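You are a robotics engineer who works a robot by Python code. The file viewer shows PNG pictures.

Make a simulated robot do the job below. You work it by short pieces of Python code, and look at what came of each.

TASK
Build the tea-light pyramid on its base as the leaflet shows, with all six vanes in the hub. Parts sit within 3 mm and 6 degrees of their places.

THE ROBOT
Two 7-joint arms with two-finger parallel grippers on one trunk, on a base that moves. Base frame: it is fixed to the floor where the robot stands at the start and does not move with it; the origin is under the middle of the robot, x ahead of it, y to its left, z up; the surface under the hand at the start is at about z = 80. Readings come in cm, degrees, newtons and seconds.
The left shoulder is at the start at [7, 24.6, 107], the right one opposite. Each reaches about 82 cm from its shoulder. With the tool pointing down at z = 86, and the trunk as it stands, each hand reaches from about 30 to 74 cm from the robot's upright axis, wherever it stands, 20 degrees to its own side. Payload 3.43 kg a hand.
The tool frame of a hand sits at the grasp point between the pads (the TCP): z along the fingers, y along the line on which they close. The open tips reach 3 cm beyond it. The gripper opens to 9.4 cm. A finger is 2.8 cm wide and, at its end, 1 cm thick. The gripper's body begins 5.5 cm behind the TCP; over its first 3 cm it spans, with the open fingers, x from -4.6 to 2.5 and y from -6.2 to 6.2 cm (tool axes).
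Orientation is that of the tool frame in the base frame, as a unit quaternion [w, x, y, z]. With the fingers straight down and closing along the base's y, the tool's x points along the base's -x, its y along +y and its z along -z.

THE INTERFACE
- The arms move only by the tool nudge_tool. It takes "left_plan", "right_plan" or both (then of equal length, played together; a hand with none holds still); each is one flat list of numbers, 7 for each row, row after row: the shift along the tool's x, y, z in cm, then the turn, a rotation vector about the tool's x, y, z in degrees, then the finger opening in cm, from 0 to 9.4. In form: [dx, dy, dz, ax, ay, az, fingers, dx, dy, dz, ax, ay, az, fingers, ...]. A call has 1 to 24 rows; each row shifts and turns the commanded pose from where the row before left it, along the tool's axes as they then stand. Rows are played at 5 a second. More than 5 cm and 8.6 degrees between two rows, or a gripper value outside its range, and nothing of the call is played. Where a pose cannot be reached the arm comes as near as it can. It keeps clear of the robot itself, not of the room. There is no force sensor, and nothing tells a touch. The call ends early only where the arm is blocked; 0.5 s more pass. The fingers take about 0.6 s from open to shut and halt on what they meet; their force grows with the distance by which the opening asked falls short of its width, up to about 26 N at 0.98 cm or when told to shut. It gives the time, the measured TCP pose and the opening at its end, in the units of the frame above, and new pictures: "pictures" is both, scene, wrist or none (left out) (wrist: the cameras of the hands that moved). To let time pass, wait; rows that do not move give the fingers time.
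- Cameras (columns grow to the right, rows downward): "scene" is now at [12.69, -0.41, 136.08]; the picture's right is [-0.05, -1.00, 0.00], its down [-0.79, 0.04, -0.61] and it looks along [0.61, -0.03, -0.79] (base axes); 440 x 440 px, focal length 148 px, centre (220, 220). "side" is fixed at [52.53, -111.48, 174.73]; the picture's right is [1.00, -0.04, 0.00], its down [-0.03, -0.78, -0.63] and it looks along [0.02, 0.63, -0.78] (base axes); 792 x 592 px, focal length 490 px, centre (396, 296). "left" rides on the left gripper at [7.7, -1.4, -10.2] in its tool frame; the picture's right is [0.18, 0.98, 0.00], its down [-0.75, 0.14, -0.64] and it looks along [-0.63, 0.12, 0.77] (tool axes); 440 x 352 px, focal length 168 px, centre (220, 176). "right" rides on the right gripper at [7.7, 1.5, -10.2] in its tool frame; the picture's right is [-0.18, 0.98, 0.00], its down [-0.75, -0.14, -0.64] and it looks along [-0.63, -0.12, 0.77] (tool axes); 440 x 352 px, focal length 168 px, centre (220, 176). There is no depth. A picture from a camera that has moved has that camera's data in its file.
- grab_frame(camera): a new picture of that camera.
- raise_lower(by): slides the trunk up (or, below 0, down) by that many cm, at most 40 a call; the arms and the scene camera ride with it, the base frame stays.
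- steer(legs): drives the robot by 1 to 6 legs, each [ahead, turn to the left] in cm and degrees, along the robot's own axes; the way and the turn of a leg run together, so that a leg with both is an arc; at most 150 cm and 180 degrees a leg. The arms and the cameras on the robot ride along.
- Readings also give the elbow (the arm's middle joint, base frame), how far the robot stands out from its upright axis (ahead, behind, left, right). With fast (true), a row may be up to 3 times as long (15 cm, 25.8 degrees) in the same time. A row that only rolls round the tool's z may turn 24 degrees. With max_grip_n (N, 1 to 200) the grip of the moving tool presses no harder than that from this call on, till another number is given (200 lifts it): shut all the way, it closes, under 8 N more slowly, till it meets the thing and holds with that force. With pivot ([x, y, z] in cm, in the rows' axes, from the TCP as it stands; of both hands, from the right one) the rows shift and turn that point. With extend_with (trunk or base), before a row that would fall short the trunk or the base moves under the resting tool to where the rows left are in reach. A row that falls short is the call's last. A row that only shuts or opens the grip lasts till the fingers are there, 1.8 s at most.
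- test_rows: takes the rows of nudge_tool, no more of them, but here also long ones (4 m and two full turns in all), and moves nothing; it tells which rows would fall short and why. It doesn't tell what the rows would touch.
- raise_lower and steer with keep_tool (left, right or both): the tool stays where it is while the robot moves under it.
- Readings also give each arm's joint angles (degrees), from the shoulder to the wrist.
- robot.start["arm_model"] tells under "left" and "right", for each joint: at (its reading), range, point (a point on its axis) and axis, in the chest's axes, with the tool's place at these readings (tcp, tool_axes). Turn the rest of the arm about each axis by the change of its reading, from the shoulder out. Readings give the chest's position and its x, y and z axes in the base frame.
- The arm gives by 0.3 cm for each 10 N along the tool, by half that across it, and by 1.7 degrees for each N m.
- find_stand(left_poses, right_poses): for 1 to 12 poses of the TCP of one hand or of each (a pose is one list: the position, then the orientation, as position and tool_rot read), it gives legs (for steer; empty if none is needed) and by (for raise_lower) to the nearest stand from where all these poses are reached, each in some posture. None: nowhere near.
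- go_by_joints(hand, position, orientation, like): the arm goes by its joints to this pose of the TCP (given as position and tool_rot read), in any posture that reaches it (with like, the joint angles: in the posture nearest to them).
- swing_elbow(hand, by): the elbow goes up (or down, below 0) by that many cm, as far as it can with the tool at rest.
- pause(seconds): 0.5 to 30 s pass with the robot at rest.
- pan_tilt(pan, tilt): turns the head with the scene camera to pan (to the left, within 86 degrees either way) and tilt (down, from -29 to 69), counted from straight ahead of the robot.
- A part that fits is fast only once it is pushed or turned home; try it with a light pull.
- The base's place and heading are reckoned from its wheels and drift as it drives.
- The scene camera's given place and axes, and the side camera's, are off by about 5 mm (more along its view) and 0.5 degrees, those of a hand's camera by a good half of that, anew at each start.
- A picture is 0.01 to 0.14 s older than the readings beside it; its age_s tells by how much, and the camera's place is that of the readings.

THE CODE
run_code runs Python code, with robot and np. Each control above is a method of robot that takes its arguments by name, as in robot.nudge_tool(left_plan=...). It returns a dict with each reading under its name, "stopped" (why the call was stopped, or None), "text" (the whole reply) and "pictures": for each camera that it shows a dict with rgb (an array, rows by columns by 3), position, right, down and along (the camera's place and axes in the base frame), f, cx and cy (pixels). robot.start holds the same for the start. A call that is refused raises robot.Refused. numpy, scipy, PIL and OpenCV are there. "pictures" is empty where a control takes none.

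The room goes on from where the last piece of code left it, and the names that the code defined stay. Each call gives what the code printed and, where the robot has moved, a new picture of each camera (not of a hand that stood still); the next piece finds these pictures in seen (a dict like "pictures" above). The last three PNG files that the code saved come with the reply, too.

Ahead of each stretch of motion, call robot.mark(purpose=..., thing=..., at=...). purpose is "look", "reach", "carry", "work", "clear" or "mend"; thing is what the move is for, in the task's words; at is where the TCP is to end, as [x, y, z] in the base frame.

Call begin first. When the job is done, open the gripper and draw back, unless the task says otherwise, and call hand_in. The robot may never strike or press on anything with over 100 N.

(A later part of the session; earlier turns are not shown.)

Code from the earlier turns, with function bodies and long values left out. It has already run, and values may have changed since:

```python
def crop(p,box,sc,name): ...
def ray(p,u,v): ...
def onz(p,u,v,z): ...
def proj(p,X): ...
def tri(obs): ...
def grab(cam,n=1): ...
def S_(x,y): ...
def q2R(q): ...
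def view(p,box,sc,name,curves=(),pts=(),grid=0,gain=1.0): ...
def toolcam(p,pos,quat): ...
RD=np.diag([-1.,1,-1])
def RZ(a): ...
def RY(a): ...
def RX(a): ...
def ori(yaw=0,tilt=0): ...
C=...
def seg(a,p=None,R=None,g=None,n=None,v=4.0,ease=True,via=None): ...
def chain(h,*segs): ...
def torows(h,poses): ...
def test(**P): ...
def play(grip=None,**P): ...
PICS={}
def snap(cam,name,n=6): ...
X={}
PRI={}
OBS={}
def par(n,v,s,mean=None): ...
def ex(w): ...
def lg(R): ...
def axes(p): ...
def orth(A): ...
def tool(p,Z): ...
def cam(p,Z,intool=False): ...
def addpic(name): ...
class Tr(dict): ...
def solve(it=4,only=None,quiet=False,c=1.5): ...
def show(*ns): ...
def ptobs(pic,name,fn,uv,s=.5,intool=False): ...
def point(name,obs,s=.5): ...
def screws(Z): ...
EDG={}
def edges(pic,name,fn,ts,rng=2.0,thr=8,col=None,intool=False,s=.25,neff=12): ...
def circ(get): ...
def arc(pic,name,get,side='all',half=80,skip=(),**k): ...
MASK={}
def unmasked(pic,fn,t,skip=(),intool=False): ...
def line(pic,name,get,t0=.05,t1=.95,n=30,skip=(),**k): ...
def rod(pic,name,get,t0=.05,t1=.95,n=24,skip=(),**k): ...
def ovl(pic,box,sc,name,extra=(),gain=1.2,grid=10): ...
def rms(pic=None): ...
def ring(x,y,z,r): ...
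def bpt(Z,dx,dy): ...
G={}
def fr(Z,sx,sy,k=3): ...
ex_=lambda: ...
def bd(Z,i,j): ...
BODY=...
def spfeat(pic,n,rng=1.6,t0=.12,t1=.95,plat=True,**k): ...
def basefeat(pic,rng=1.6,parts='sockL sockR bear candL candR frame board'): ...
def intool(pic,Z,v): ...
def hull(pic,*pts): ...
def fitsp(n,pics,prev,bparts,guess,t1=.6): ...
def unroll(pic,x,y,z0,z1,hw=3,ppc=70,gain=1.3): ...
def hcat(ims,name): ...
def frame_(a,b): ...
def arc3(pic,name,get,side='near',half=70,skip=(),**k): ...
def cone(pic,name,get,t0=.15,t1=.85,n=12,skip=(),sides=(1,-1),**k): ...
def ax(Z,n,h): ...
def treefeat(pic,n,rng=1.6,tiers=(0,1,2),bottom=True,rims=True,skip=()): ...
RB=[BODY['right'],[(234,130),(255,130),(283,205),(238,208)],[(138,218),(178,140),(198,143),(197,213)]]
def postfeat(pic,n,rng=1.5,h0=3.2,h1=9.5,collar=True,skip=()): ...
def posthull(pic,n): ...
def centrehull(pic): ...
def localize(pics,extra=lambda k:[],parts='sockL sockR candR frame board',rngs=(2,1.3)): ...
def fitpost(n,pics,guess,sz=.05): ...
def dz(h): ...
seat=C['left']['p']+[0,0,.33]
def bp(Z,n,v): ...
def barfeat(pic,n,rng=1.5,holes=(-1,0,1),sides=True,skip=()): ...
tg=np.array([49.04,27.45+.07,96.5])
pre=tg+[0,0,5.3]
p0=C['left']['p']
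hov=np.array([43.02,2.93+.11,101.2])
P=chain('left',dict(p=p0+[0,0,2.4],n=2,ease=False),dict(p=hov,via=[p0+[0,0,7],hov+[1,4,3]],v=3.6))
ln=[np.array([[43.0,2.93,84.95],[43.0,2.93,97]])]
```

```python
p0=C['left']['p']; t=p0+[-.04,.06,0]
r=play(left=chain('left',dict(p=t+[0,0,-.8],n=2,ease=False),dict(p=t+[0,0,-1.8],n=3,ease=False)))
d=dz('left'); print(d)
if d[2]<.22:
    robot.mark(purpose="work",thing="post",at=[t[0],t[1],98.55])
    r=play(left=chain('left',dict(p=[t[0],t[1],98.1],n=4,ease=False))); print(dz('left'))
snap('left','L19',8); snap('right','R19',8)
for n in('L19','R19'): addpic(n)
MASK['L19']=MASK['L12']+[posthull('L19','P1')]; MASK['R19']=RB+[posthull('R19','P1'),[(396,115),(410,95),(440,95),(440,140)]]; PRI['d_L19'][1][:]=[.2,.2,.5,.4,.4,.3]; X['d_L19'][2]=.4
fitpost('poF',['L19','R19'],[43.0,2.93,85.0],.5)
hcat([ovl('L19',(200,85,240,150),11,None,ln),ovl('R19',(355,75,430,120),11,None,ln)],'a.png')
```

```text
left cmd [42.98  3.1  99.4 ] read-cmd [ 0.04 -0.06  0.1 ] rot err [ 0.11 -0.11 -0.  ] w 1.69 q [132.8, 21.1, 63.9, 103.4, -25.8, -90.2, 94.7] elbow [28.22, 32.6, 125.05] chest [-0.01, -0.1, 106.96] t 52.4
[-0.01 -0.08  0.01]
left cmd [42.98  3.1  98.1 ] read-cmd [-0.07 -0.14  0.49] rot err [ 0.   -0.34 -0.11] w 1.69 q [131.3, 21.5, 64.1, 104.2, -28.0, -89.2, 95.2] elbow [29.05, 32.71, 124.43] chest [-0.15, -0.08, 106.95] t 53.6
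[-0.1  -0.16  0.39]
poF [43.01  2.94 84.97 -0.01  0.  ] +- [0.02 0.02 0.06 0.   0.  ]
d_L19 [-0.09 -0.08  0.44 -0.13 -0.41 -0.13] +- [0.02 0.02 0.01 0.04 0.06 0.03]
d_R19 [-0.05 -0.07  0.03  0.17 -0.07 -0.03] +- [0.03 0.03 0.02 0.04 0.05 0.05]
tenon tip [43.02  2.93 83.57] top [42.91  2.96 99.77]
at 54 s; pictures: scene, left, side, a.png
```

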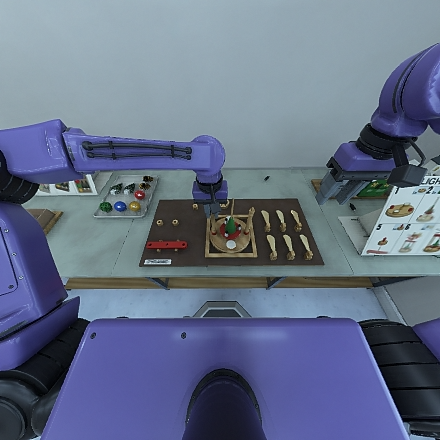

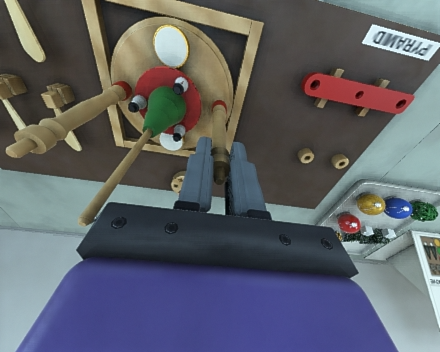

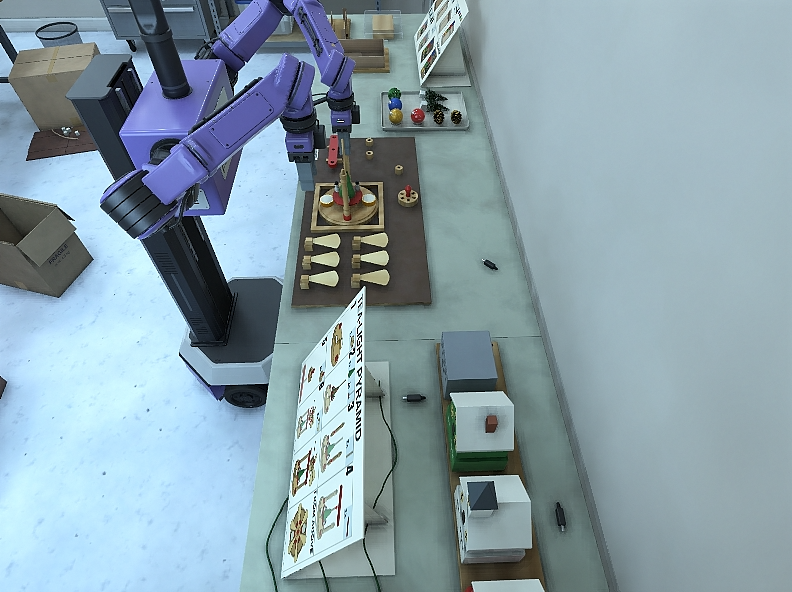

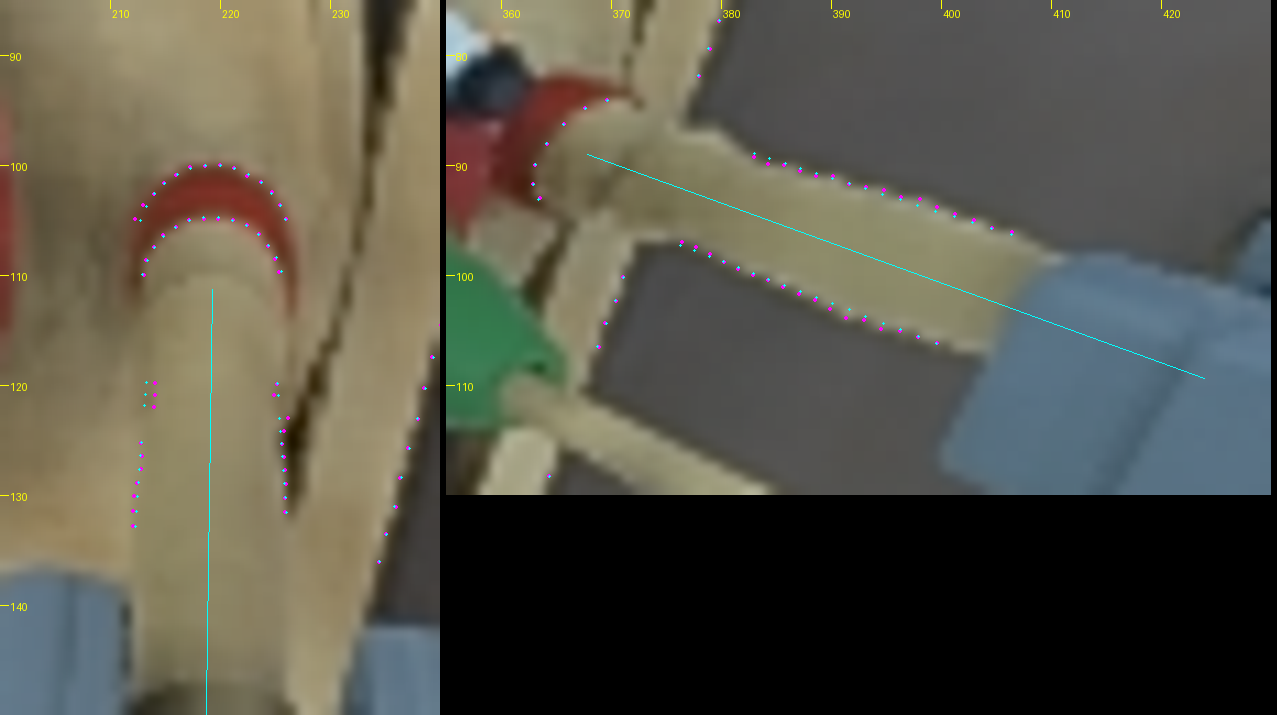

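```python
p0=C['left']['p']
a=chain('left',dict(p=p0+[0.02,0,.42],n=1,ease=False),dict(g=3.8,n=1,ease=False))
Rb=ori(-90); tg=np.array([37.73,21.46+.08,85.2]); pre=tg+[0,0,4]
p1=a[-1]['p']
b=seg(a[-1],p=p1+[-1.5,0,4.5],n=2,ease=False)
P=b+seg(b[-1],p=pre,R=Rb,g=5,via=[p1+[-4,0,9],[37.7,21.5,103]],v=3.5)
P+=seg(P[-1],p=tg,n=4)
for q in P: print(q['p'],lg(q['R']@RD.T))
hb=np.array([43,-3.6,107.5])
test(left=P+seg(P[-1],p=tg+[0,0,23],n=1)+seg(dict(P[-1],p=tg+[0,0,23]),p=hb,n=1)+seg(dict(P[-1],p=hb),p=hb-[0,0,7],n=1))
```

```text
[ 42.25   3.1  100.77] [0. 0. 0.]
[ 41.5    3.1  103.02] [0. 0. 0.]
[ 41.27   3.15 103.41] [ 0.    0.   -1.43]
[ 40.62   3.89 104.29] [ 0.    0.   -5.74]
[ 39.86   5.94 104.7 ] [  0.     0.   -12.86]
[ 39.3    8.38 104.4 ] [  0.     0.   -20.89]
[ 38.89  10.77 103.66] [  0.     0.   -28.93]
[ 38.57  13.04 102.59] [  0.     0.   -36.96]
[ 38.31  15.15 101.23] [  0.   0. -45.]
[38.1  17.07 99.6 ] [  0.     0.   -53.04]
[37.95 18.73 97.7 ] [  0.     0.   -61.07]
[37.83 20.05 95.55] [  0.     0.   -69.11]
[37.76 20.98 93.2 ] [  0.     0.   -77.14]
[37.73 21.43 91.  ] [  0.     0.   -84.26]
[37.73 21.53 89.65] [  0.     0.   -88.57]
[37.73 21.54 89.2 ] [  0.   0. -90.]
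[37.73 21.54 88.45] [  0.   0. -90.]
[37.73 21.54 87.2 ] [  0.   0. -90.]
[37.73 21.54 85.95] [  0.   0. -90.]
[37.73 21.54 85.2 ] [  0.   0. -90.]
every row is in reach
at 54 s; pictures: scene, side
```

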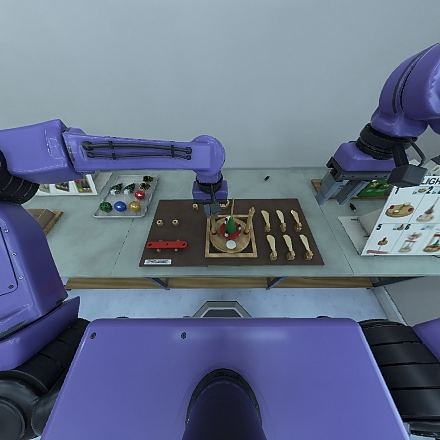

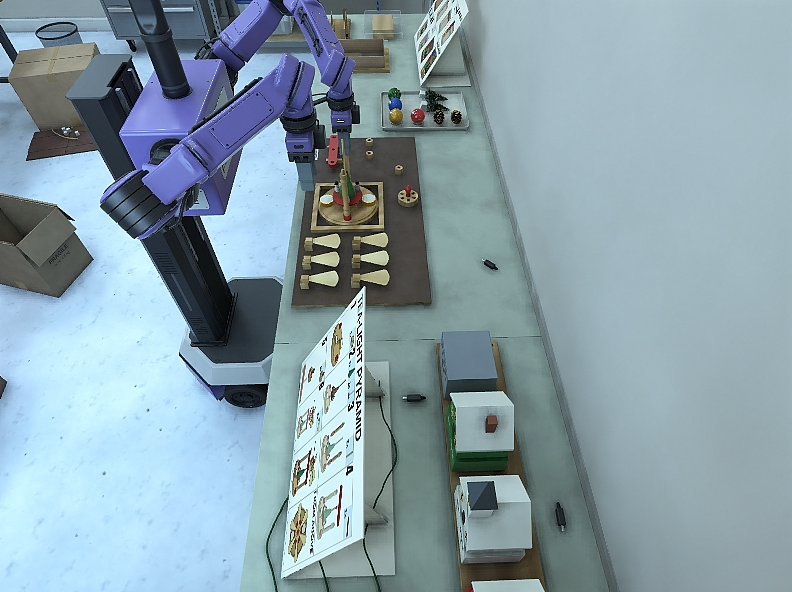

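```python
robot.mark(purpose="clear",thing="post",at=list(b[-1]['p']))
r=play(left=a)
robot.mark(purpose="reach",thing="crossbar",at=list(tg))
r=play(left=P+seg(P[-1],g=0,n=1,ease=False),grip=20)
snap('left','L20',8); snap('right','R20',8); snap('side','S20',8)
for n in('L20','R20','S20'): addpic(n)
view(PICS['L20'],(60,0,400,240),4.4,'a.png',grid=20,gain=1.3); view(PICS['R20'],(280,60,440,160),9,'b.png',grid=10,gain=1.3)
```

```text
left cmd [43.    3.1  98.52] read-cmd [-0.   -0.07  0.13] rot err [-0.11  0.23 -0.11] w 3.72 q [131.3, 21.4, 64.1, 103.7, -27.2, -89.7, 94.9] elbow [29.05, 32.71, 124.43] chest [0.12, 0.04, 107.02] t 54.4
left cmd [37.73 21.54 85.2 ] read-cmd [-0.16 -0.08  0.09] rot err [ 0.08 -0.08 -0.  ] w 2.56 q [105.9, 66.5, 68.7, 132.5, -60.6, -96.9, 4.3] elbow [20.75, 50.05, 109.6] chest [0.05, -0.07, 106.83] t 60.1
at 60 s; pictures: scene, left, side, a.png, b.png
```

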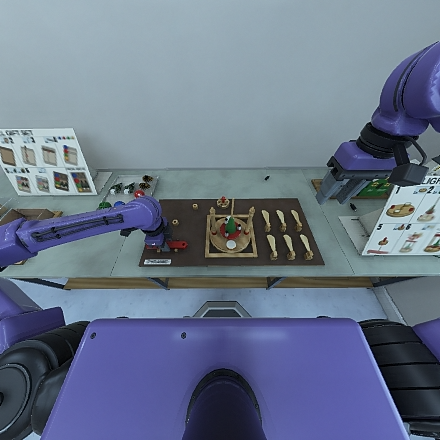

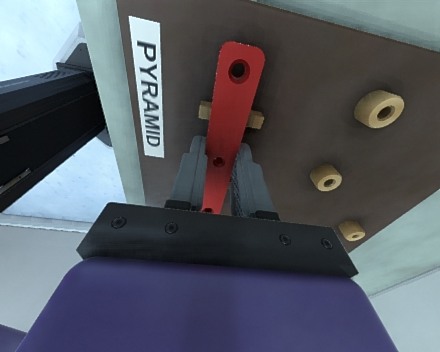

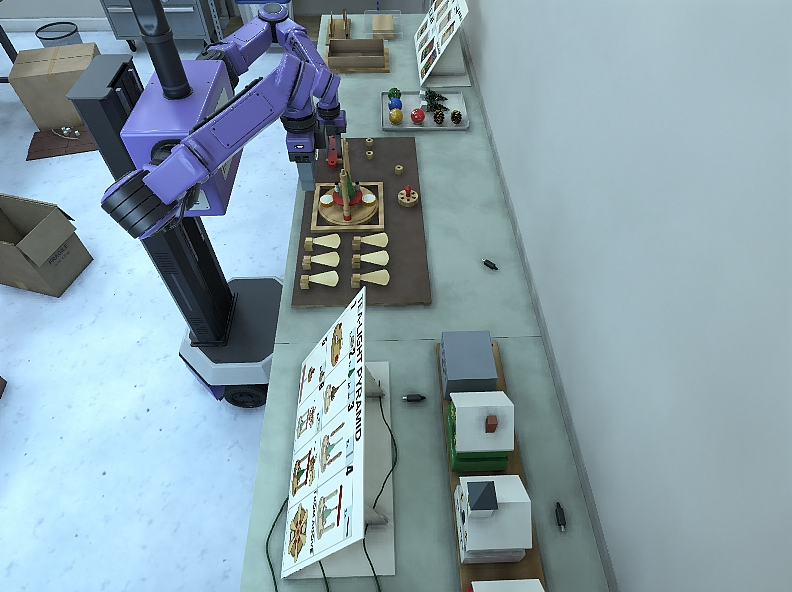

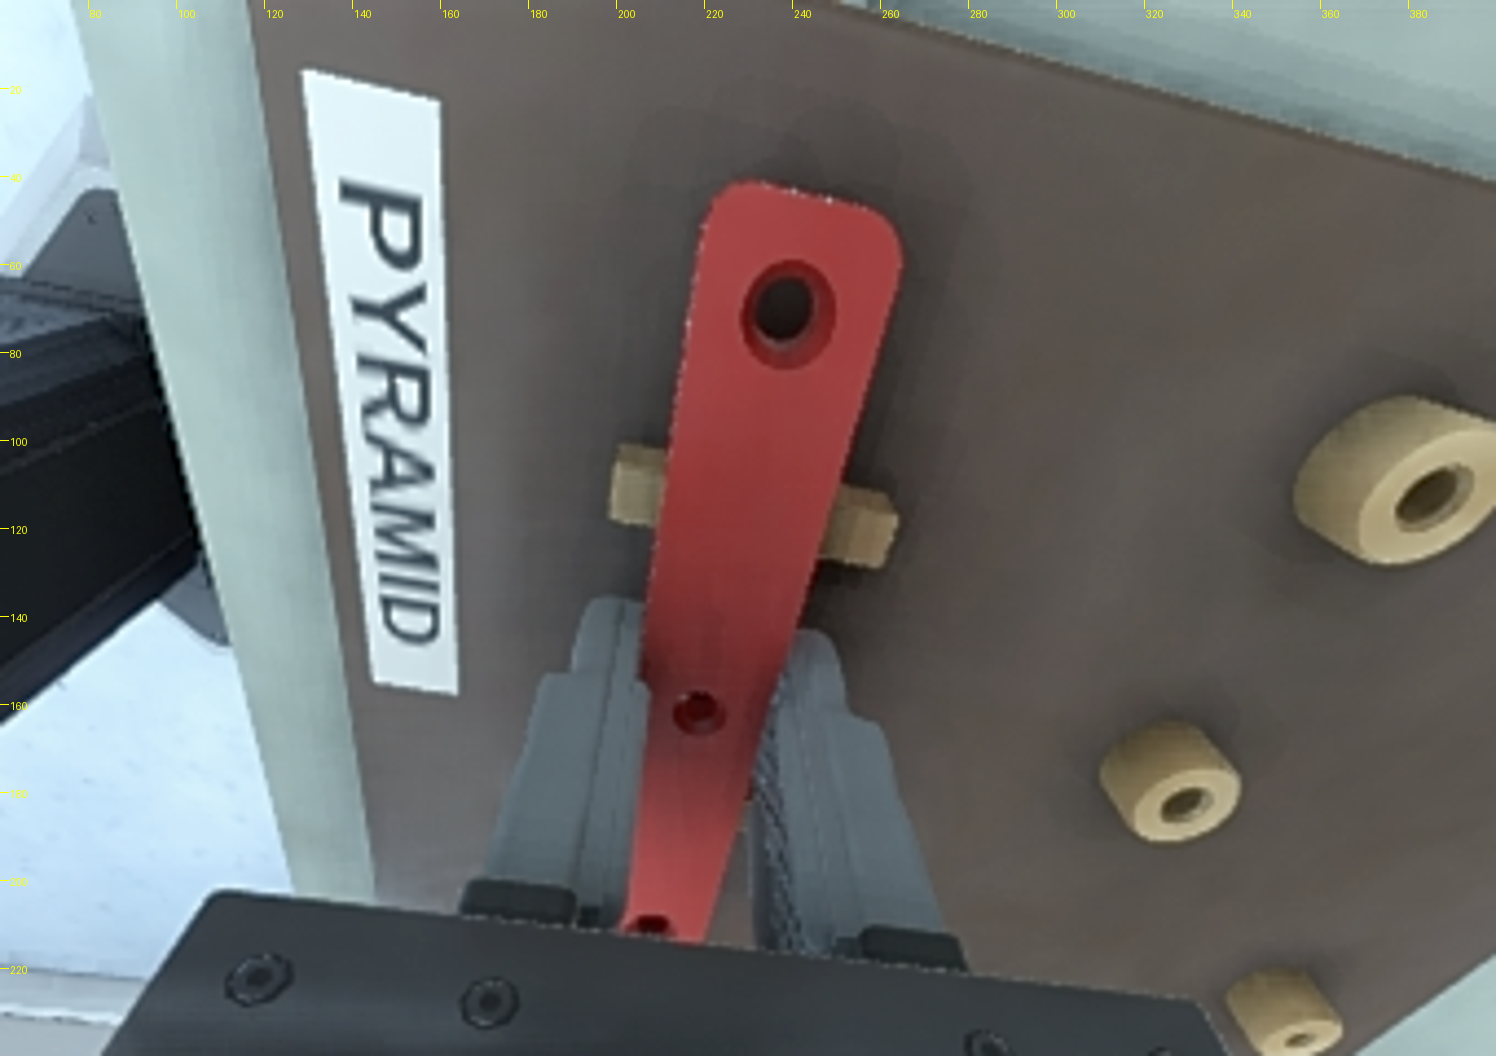

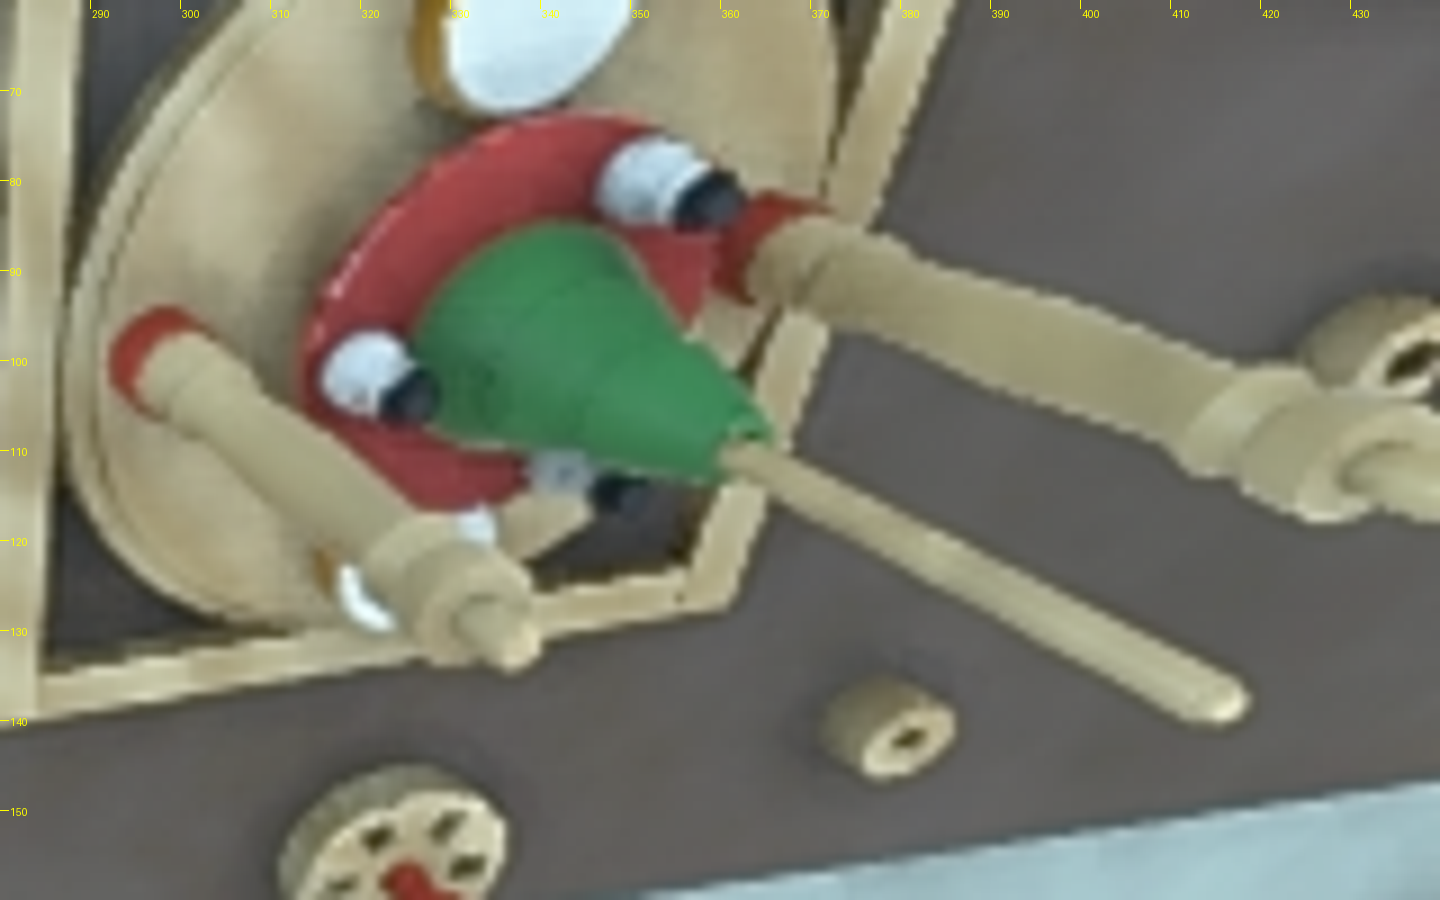

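```python
MASK['L20']=[BODY['left']]; MASK['R20']=RB; MASK['S20']=[]
par('P2',[43.0,2.93,84.95,0,0],[.03,.03,.02,.02,.02])
localize(['R20'],lambda k:[posthull(k,'P1'),posthull(k,'P2')])
par('barB',X['barA'],[.3,.3,.02,2,.01,.01])
par('sp7',X['sp6'],[.02,.02,.02,.3,.3,.02])
for rng in(2.5,1.5,1.3):
    barfeat('L20','barB',rng,holes=(0,1),skip=[[(160,205),(190,133),(210,133),(205,212)],[(226,215),(230,160),(237,141),(252,143),(284,222)]])
    line('L20','bd2',lambda Z:(bd(Z,0,0),bd(Z,0,1)),t0=.6,t1=.99,n=60,rng=rng,thr=18,s=.35)
    for k in('R20','L18','L19','S20'):
        rod(k,'P1r',lambda Z:(ax(Z,'P1',4),ax(Z,'P1',9),Z['por'][0]),0,1,n=20,rng=rng,thr=5,s=.35)
        rod(k,'P1h',lambda Z:(ax(Z,'P1',12.5),ax(Z,'P1',13.3),.9),0,1,n=6,rng=rng,thr=5,s=.35)
        rod(k,'P1t',lambda Z:(ax(Z,'P1',13.9),ax(Z,'P1',14.6),.4),0,1,n=6,rng=rng,thr=5,s=.35)
        rod(k,'sp7rod',lambda Z:(Z['sp7'][:3],Z['sp7'][3:],Z['spr'][0]),.5,.97,n=20,rng=rng,thr=8,s=.3)
    rod('R20','P2r',lambda Z:(ax(Z,'P2',4),ax(Z,'P2',9),Z['por'][0]),0,1,n=20,rng=rng,thr=5,s=.35)
    rod('R20','P2h',lambda Z:(ax(Z,'P2',12.5),ax(Z,'P2',13.3),.9),0,1,n=6,rng=rng,thr=5,s=.35)
    solve(2,only=['barB','d_L20','P1','P2','sp7'])
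show('barB','d_L20','sp7'); print('post tops',ax(X,'P1',14.8),ax(X,'P2',14.8)); print('bar in tool',intool('L20',X,X['barB'][:3])); rms('L20')
p0=C['left']['p']; off=X['barB'][:3]-tool(PICS['L20'],X)[0]
hov=np.array([43.0-off[0]+.04,-3.65-off[1]+.11,107.3])
robot.mark(purpose="carry",thing="crossbar",at=[hov[0],hov[1],100.8])
P=chain('left',dict(p=hov,via=[p0+[0,0,14],[39,17,111],hov+[0,4,3]],v=3.6))
print(np.array([q['p'] for q in P]))
ovl('R20',(280,60,440,160),9,'b.png')
```

```text
barB [37.65 21.36 83.77 -0.06 -0.    0.  ] +- [0.02 0.04 0.02 0.11 0.01 0.01]
d_L20 [-0.07  0.   -0.01  0.01 -0.04 -0.03] +- [0.02 0.04 0.02 0.08 0.08 0.07]
sp7 [ 43.01  -3.67  85.92  42.97  -3.64 103.67] +- [0.02 0.02 0.02 0.01 0.01 0.02]
post tops [ 43.01 -10.22  99.75] [42.84  2.68 99.75]
bar in tool [-0.12  0.02  1.4 ]
{'barBh0': 0.3, 'barBh1': 0.72, 'barBs1': 0.19, 'barBs-1': 0.19, 'bd2': 0.08}
[[ 37.73  21.54  85.77]
 [ 37.74  21.49  87.49]
 [ 37.8   21.27  90.34]
 [ 37.95  20.73  93.73]
 [ 38.19  19.8   97.02]
 [ 38.55  18.4  100.14]
 [ 39.02  16.49 102.94]
 [ 39.62  14.06 105.29]
 [ 40.29  11.21 107.08]
 [ 41.     8.07 108.25]
 [ 41.72   4.76 108.83]
 [ 42.38   1.4  108.8 ]
 [ 42.84  -1.37 108.26]
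 [ 43.01  -2.95 107.61]
 [ 43.02  -3.42 107.3 ]]
at 60 s; pictures: b.png
```

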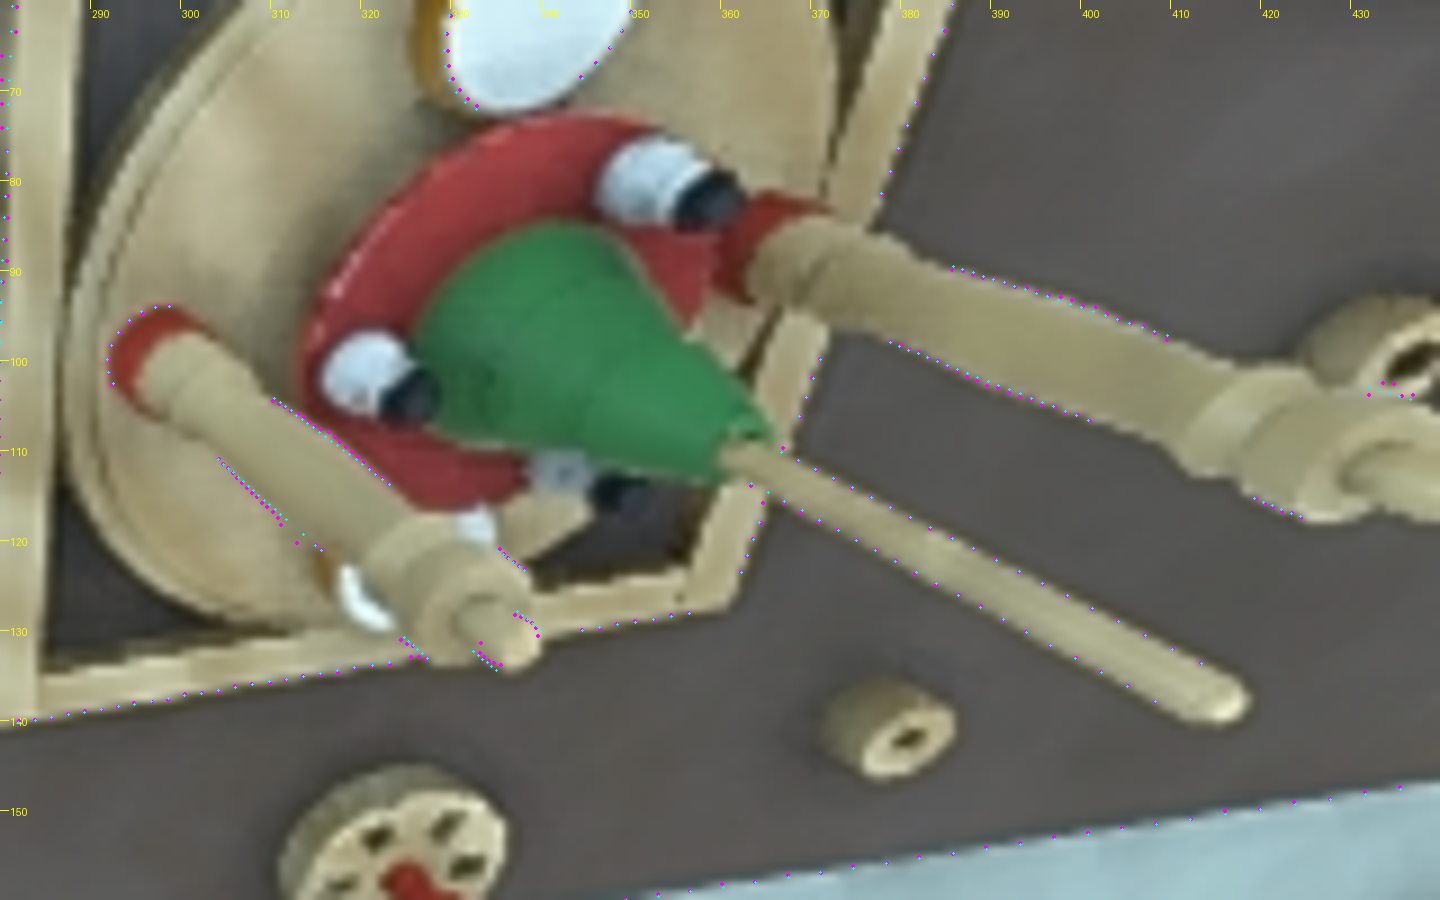

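```python
r=play(left=P)
snap('left','L21',8); snap('right','R21',8); snap('side','S21',8)
for n in('L21','R21','S21'): addpic(n)
view(PICS['L21'],(130,20,330,225),6,'a.png',grid=10,gain=1.3); view(PICS['R21'],(280,60,440,200),8,'b.png',grid=10,gain=1.3); view(PICS['S21'],(315,100,375,200),10,'c.png',grid=10,gain=1.3)
```

```text
left cmd [ 43.02  -3.42 107.3 ] read-cmd [-0.1  -0.16  0.09] rot err [ 0.16 -0.16 -0.  ] w 2.56 q [125.8, 11.7, 81.6, 86.5, -18.4, -112.4, 19.5] elbow [30.89, 27.69, 123.31] chest [0.02, -0.1, 107.12] t 63.5
at 63 s; pictures: scene, left, side, a.png, b.png, c.png
```

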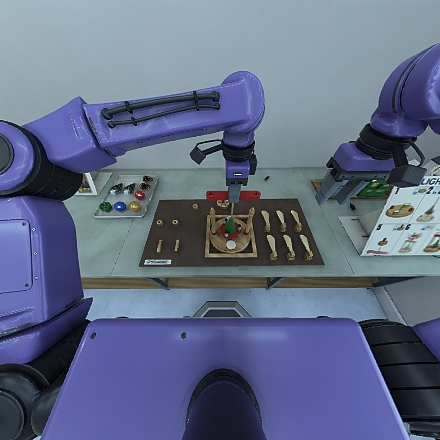

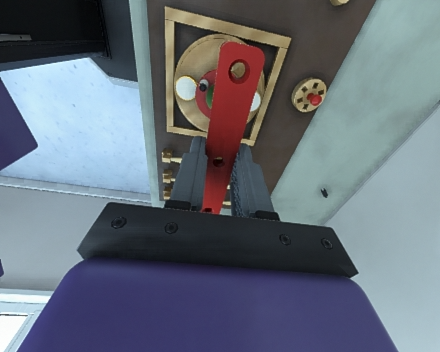

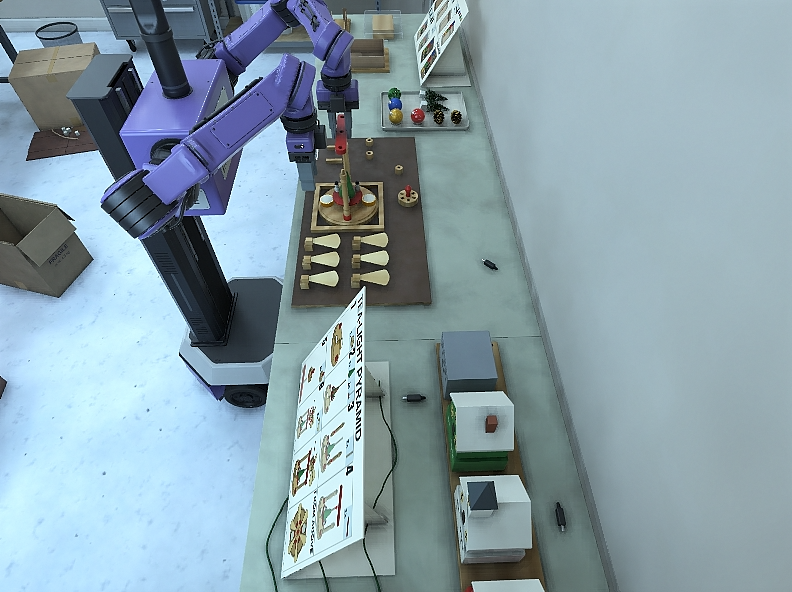

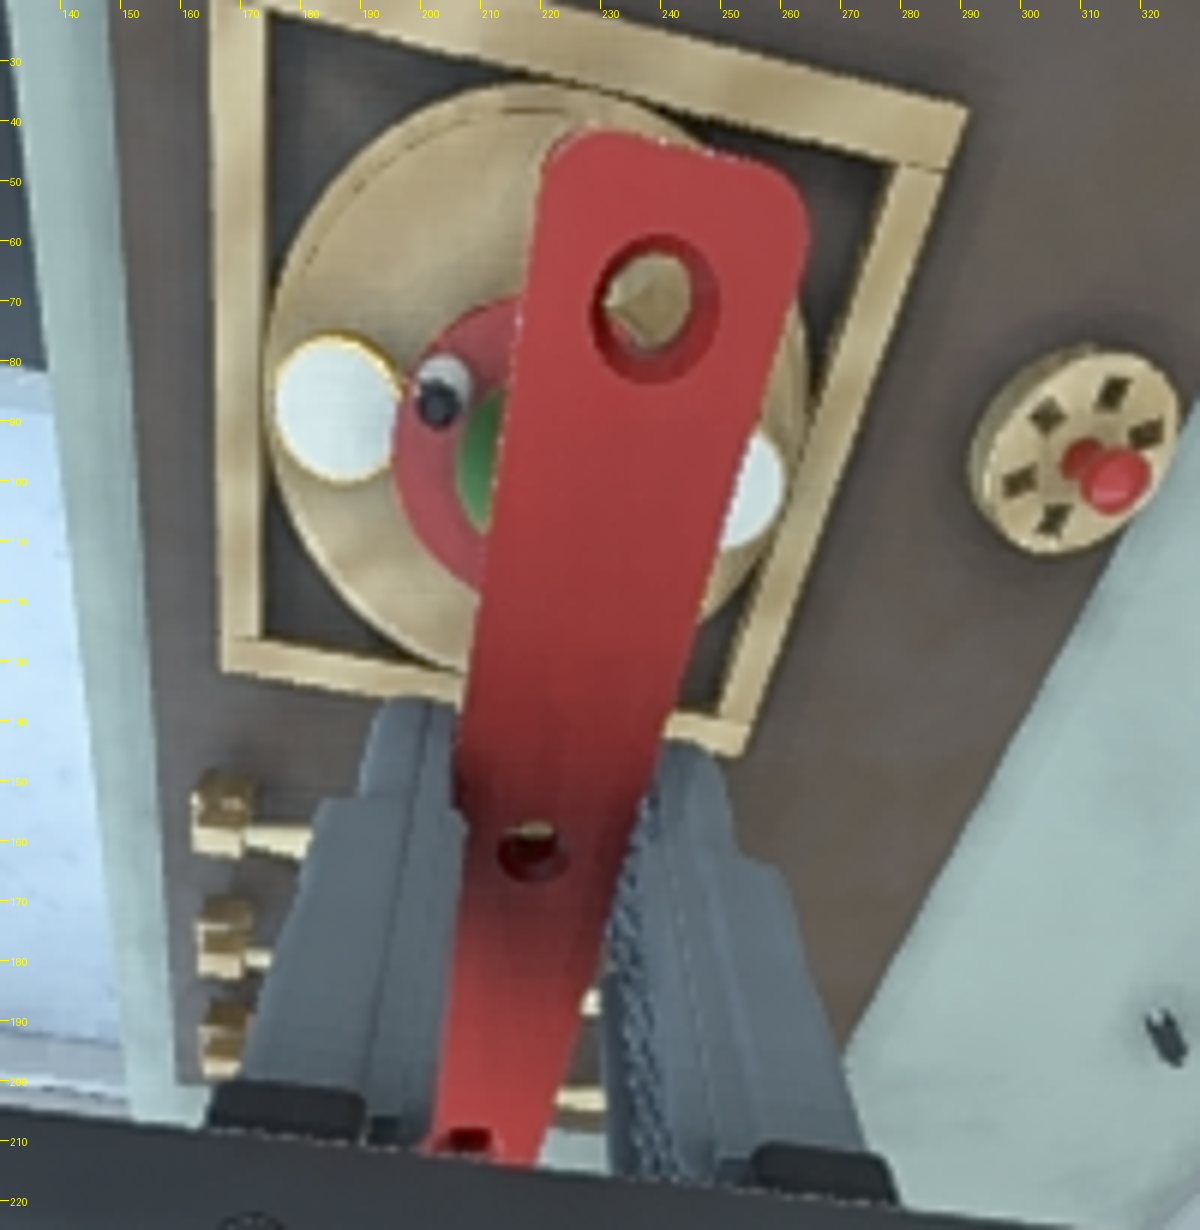

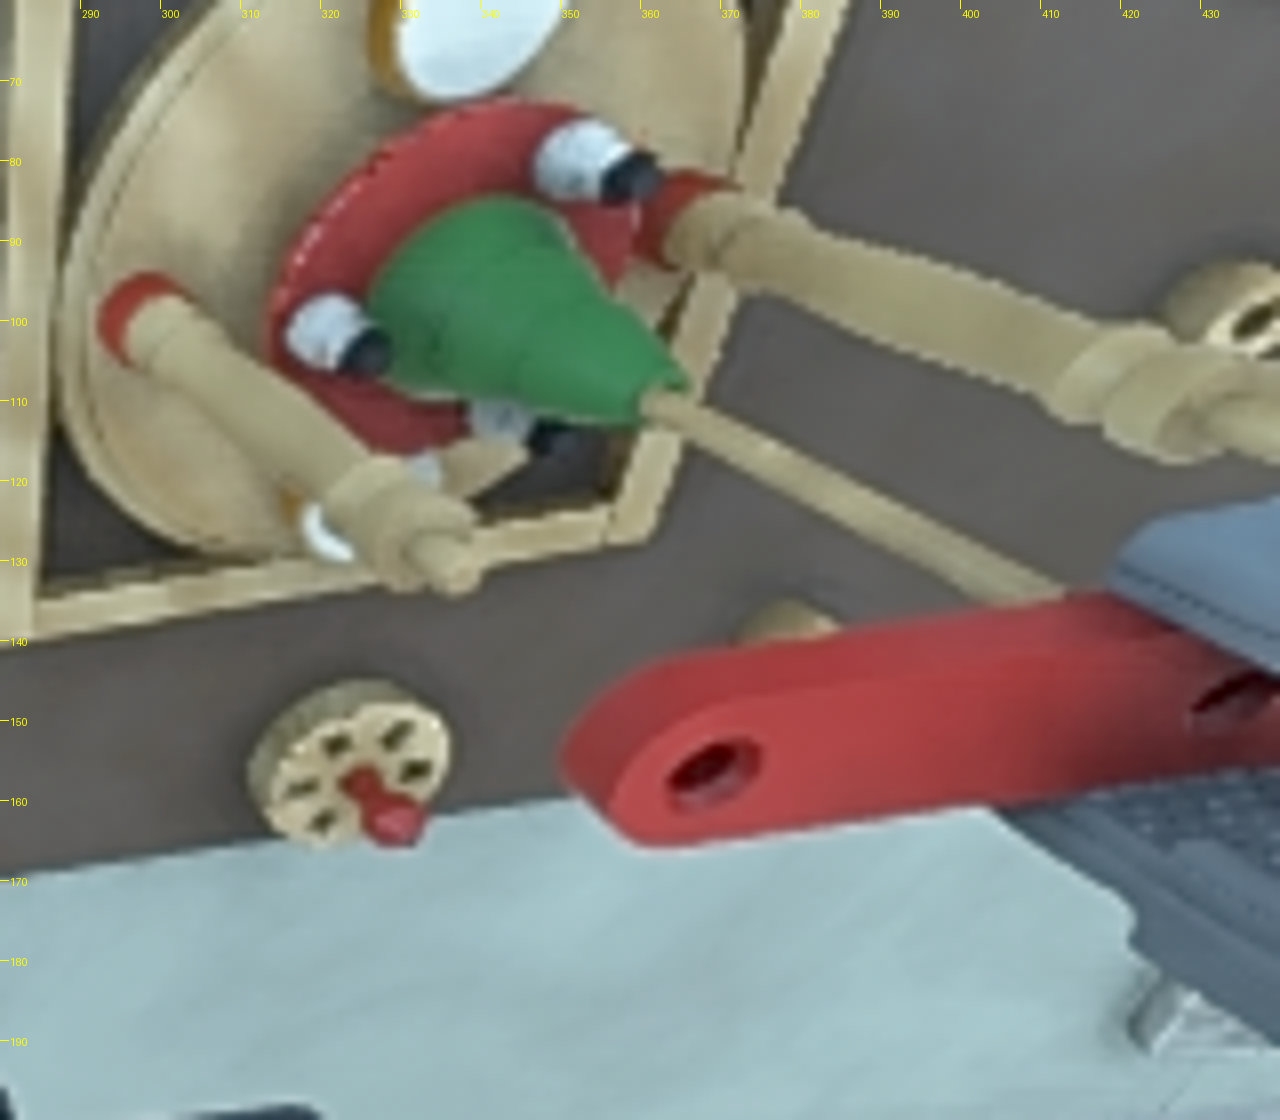

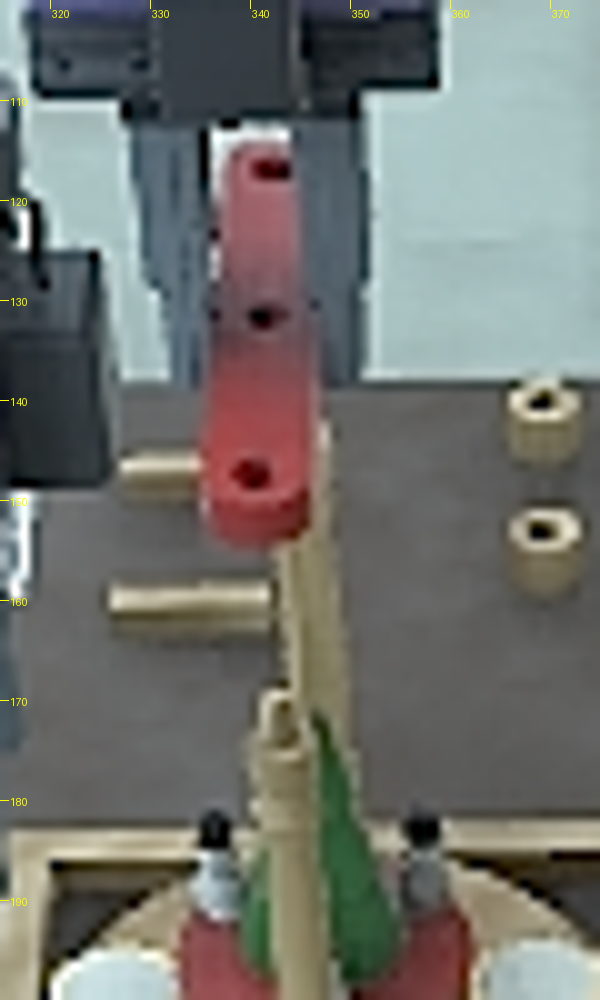

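```python
FING=[[(160,205),(190,133),(210,133),(205,212)],[(226,215),(230,160),(237,141),(252,143),(284,222)]]
par('barC',[43,-3.65,105.9,0,0,0],[1,1,1,2,1,1])
def barhull(pic,n): return hull(pic,*[bp(X,n,[[sx*1.4,sy*8.1,z]]) for sx in(1,-1) for sy in(1,-1) for z in(0,-1.1)])
MASK['L21']=[BODY['left']]; MASK['R21']=RB+[[(417,130),(425,121),(440,120),(440,145)],[(400,160),(440,155),(440,200),(420,195)]]
localize(['L21'],lambda k:[barhull(k,'barC')]+FING,parts='candR frame')
localize(['R21'],lambda k:[barhull(k,'barC'),posthull(k,'P1'),posthull(k,'P2')])
OBS[('barC','z')]=lambda Z:np.r_[(intool('L21',Z,Z['barC'][:3])-intool('L20',Z,Z['barB'][:3]))/.02]
for k in[k for k in OBS if k[1].startswith('barAh')]: OBS[k].keep=1
sv={k:(OBS.pop(k),EDG.pop(k)) for k in [k for k in OBS if k[1].startswith('barAh')]}
for rng in(2.5,1.5,1.3):
    barfeat('L21','barC',rng,holes=(0,1),skip=FING); barfeat('L20','barB',rng,holes=(0,1),skip=FING); barfeat('R21','barC',rng,holes=(-1,))
    rod('R21','sp7rod',lambda Z:(Z['sp7'][:3],Z['sp7'][3:],Z['spr'][0]),.5,.9,n=20,rng=rng,thr=8,s=.3)
    solve(2,only=['barC','barB','bard','d_L21','d_L20','d_R21'])
show('barC','barB','bard','d_L21','sp7'); rms('L21'); print(intool('L21',X,X['barC'][:3]))
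exs=[ring(43,2.93,99.75,.25),ring(43,2.93,99.5,.4),ring(43,2.93,98.35,.9),ring(*X['sp7'][3:],.3)]
hcat([ovl('L21',(200,35,270,180),9,None,exs),ovl('R21',(345,125,440,175),9,None,exs)],'a.png')
```

```text
barC [ 42.99  -3.59 105.92  -0.13  -0.74   1.61] +- [0.02 0.02 0.03 0.11 0.37 0.68]
barB [37.67 21.32 83.76  0.05  0.    0.  ] +- [0.02 0.04 0.02 0.1  0.01 0.01]
bard [6.63 0.64 0.49 1.32 8.1  1.  ] +- [0.01 0.   0.01 0.   0.3  0.3 ]
d_L21 [-0.04  0.06  0.07  0.1  -0.21 -0.04] +- [0.02 0.03 0.03 0.06 0.05 0.06]
sp7 [ 43.01  -3.67  85.92  42.97  -3.64 103.67] +- [0.02 0.02 0.02 0.01 0.01 0.02]
{'candR': 0.18, 'fr0': 0.17, 'fr1': 0.13, 'fr2': 0.12, 'fr3': 0.11, 'barCh0': 0.27, 'barCh1': 0.08, 'barCs1': 0.17, 'barCs-1': 0.22}
[-0.16  0.02  1.44]
at 63 s; pictures: a.png
```

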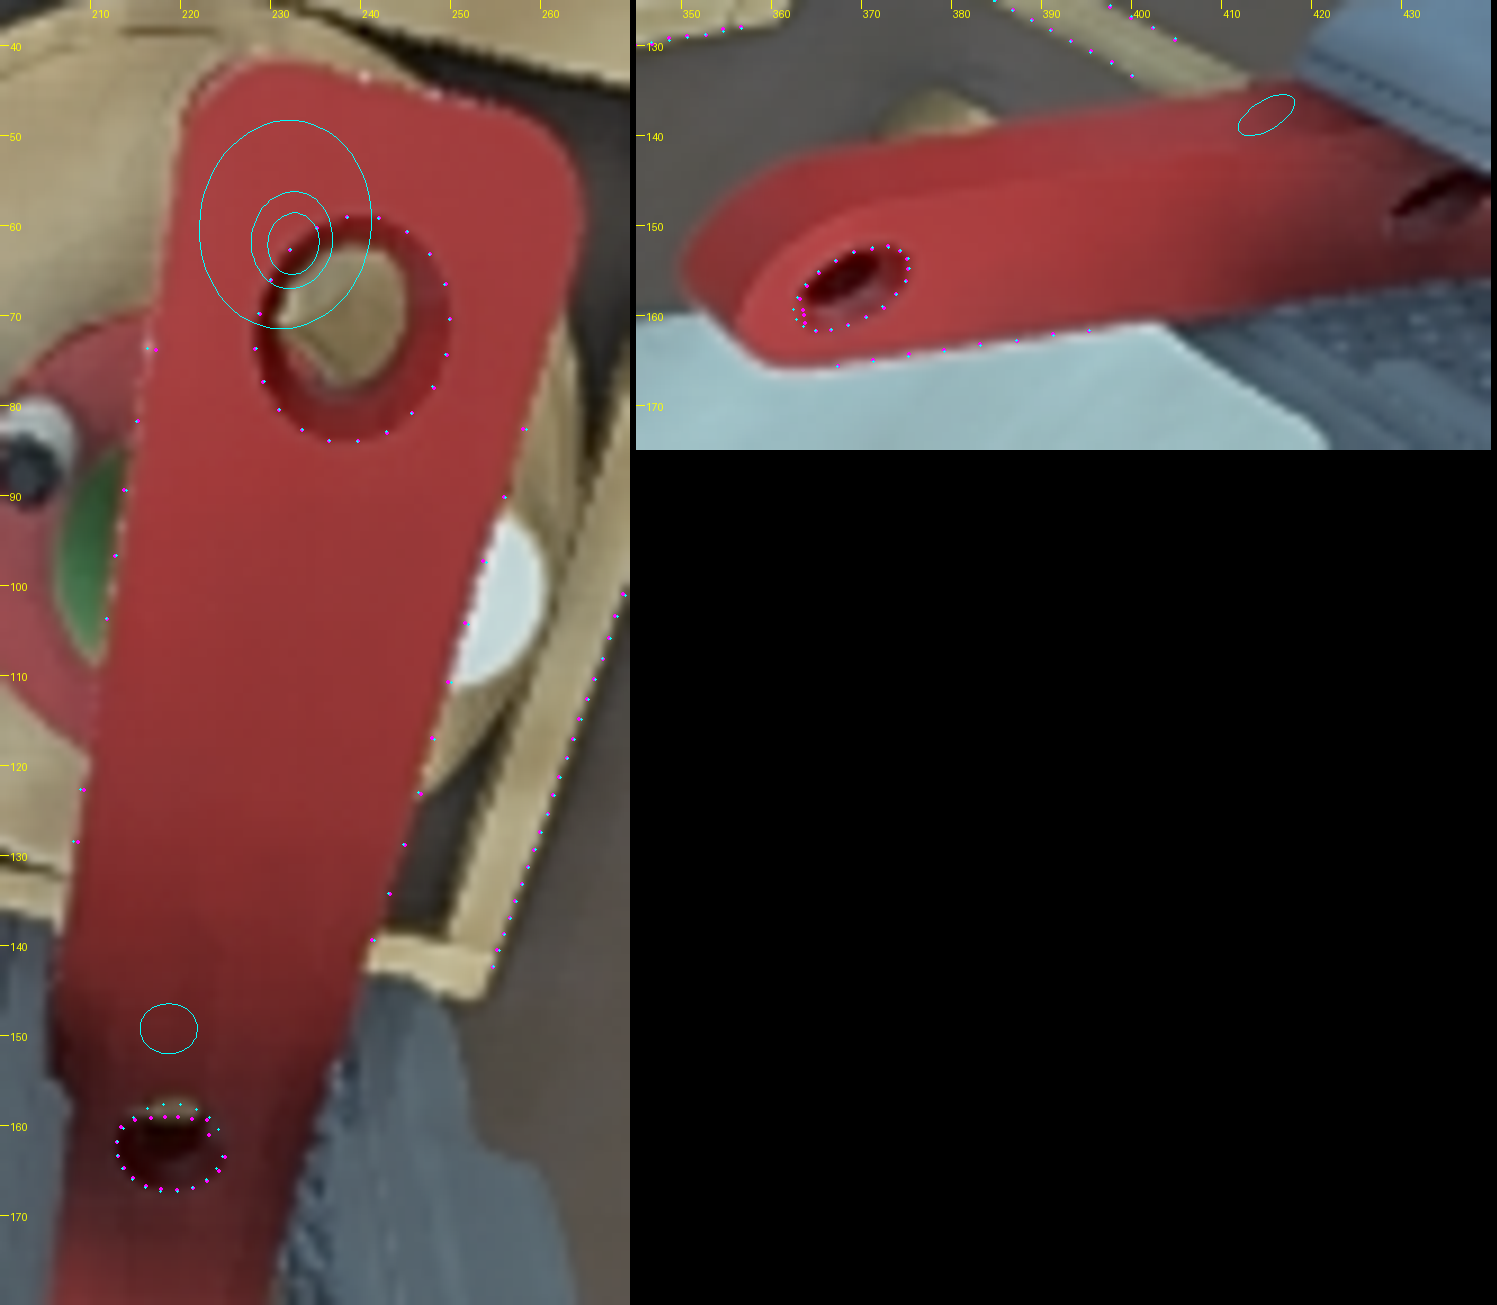

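```python
p0=C['left']['p']; t=p0+[0,-.06,0]
r=play(left=chain('left',dict(p=t+[0,0,-.7],n=2,ease=False),dict(p=t+[0,0,-1.9],n=4,ease=False),dict(p=t+[0,0,-4.75],n=4,ease=False)))
snap('left','L22',8); snap('right','R22',8)
for n in('L22','R22'): addpic(n)
par('barD',X['barC']+[0,-.06,-4.75,0,0,0],[1,1,1,2,.5,.5]); X['barD'][4:]=0; PRI['barD'][0][4:]=0
MASK['L22']=[BODY['left']]; MASK['R22']=RB+[[(385,112),(395,103),(440,100),(440,130)],[(375,140),(440,130),(440,200),(400,195)]]
localize(['L22'],lambda k:[barhull(k,'barD')]+FING,parts='candR frame')
localize(['R22'],lambda k:[barhull(k,'barD'),posthull(k,'P1'),posthull(k,'P2')])
OBS[('barD','z')]=lambda Z:np.r_[(intool('L22',Z,Z['barD'][:3])-intool('L20',Z,Z['barB'][:3]))/.04]
for rng in(2.5,1.5,1.3):
    barfeat('L22','barD',rng,holes=(1,),skip=FING); barfeat('R22','barD',rng,holes=(-1,))
    solve(2,only=['barD','d_L22','d_R22'])
show('barD','d_L22'); print(bp(X,'barD',[[0,6.6,-1],[0,-6.6,-1]]))
exs=[ring(43,2.93,99.75,.25),ring(43,2.93,99.5,.4),ring(*X['sp7'][3:],.3),ring(43,-10.27,99.75,.25)]
hcat([ovl('L22',(200,35,270,190),9,None,exs),ovl('R22',(315,105,425,160),8,None,exs)],'a.png')
```

```text
left cmd [ 43.02  -3.48 102.55] read-cmd [ 0.07 -0.1   0.08] rot err [ 0.08 -0.08 -0.  ] w 2.56 q [120.0, 13.0, 81.5, 91.4, -26.8, -107.2, 20.0] elbow [32.3, 28.24, 121.27] chest [0.07, -0.06, 106.96] t 66.1
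barD [ 43.03  -3.6  101.17  -0.18  -0.66   0.37] +- [0.02 0.02 0.03 0.11 0.29 0.47]
d_L22 [ 0.02  0.1   0.08  0.08 -0.18 -0.05] +- [0.02 0.02 0.02 0.06 0.05 0.06]
[[ 43.04   2.98 100.09]
 [ 43.   -10.22 100.24]]
at 66 s; pictures: scene, left, side, a.png
```

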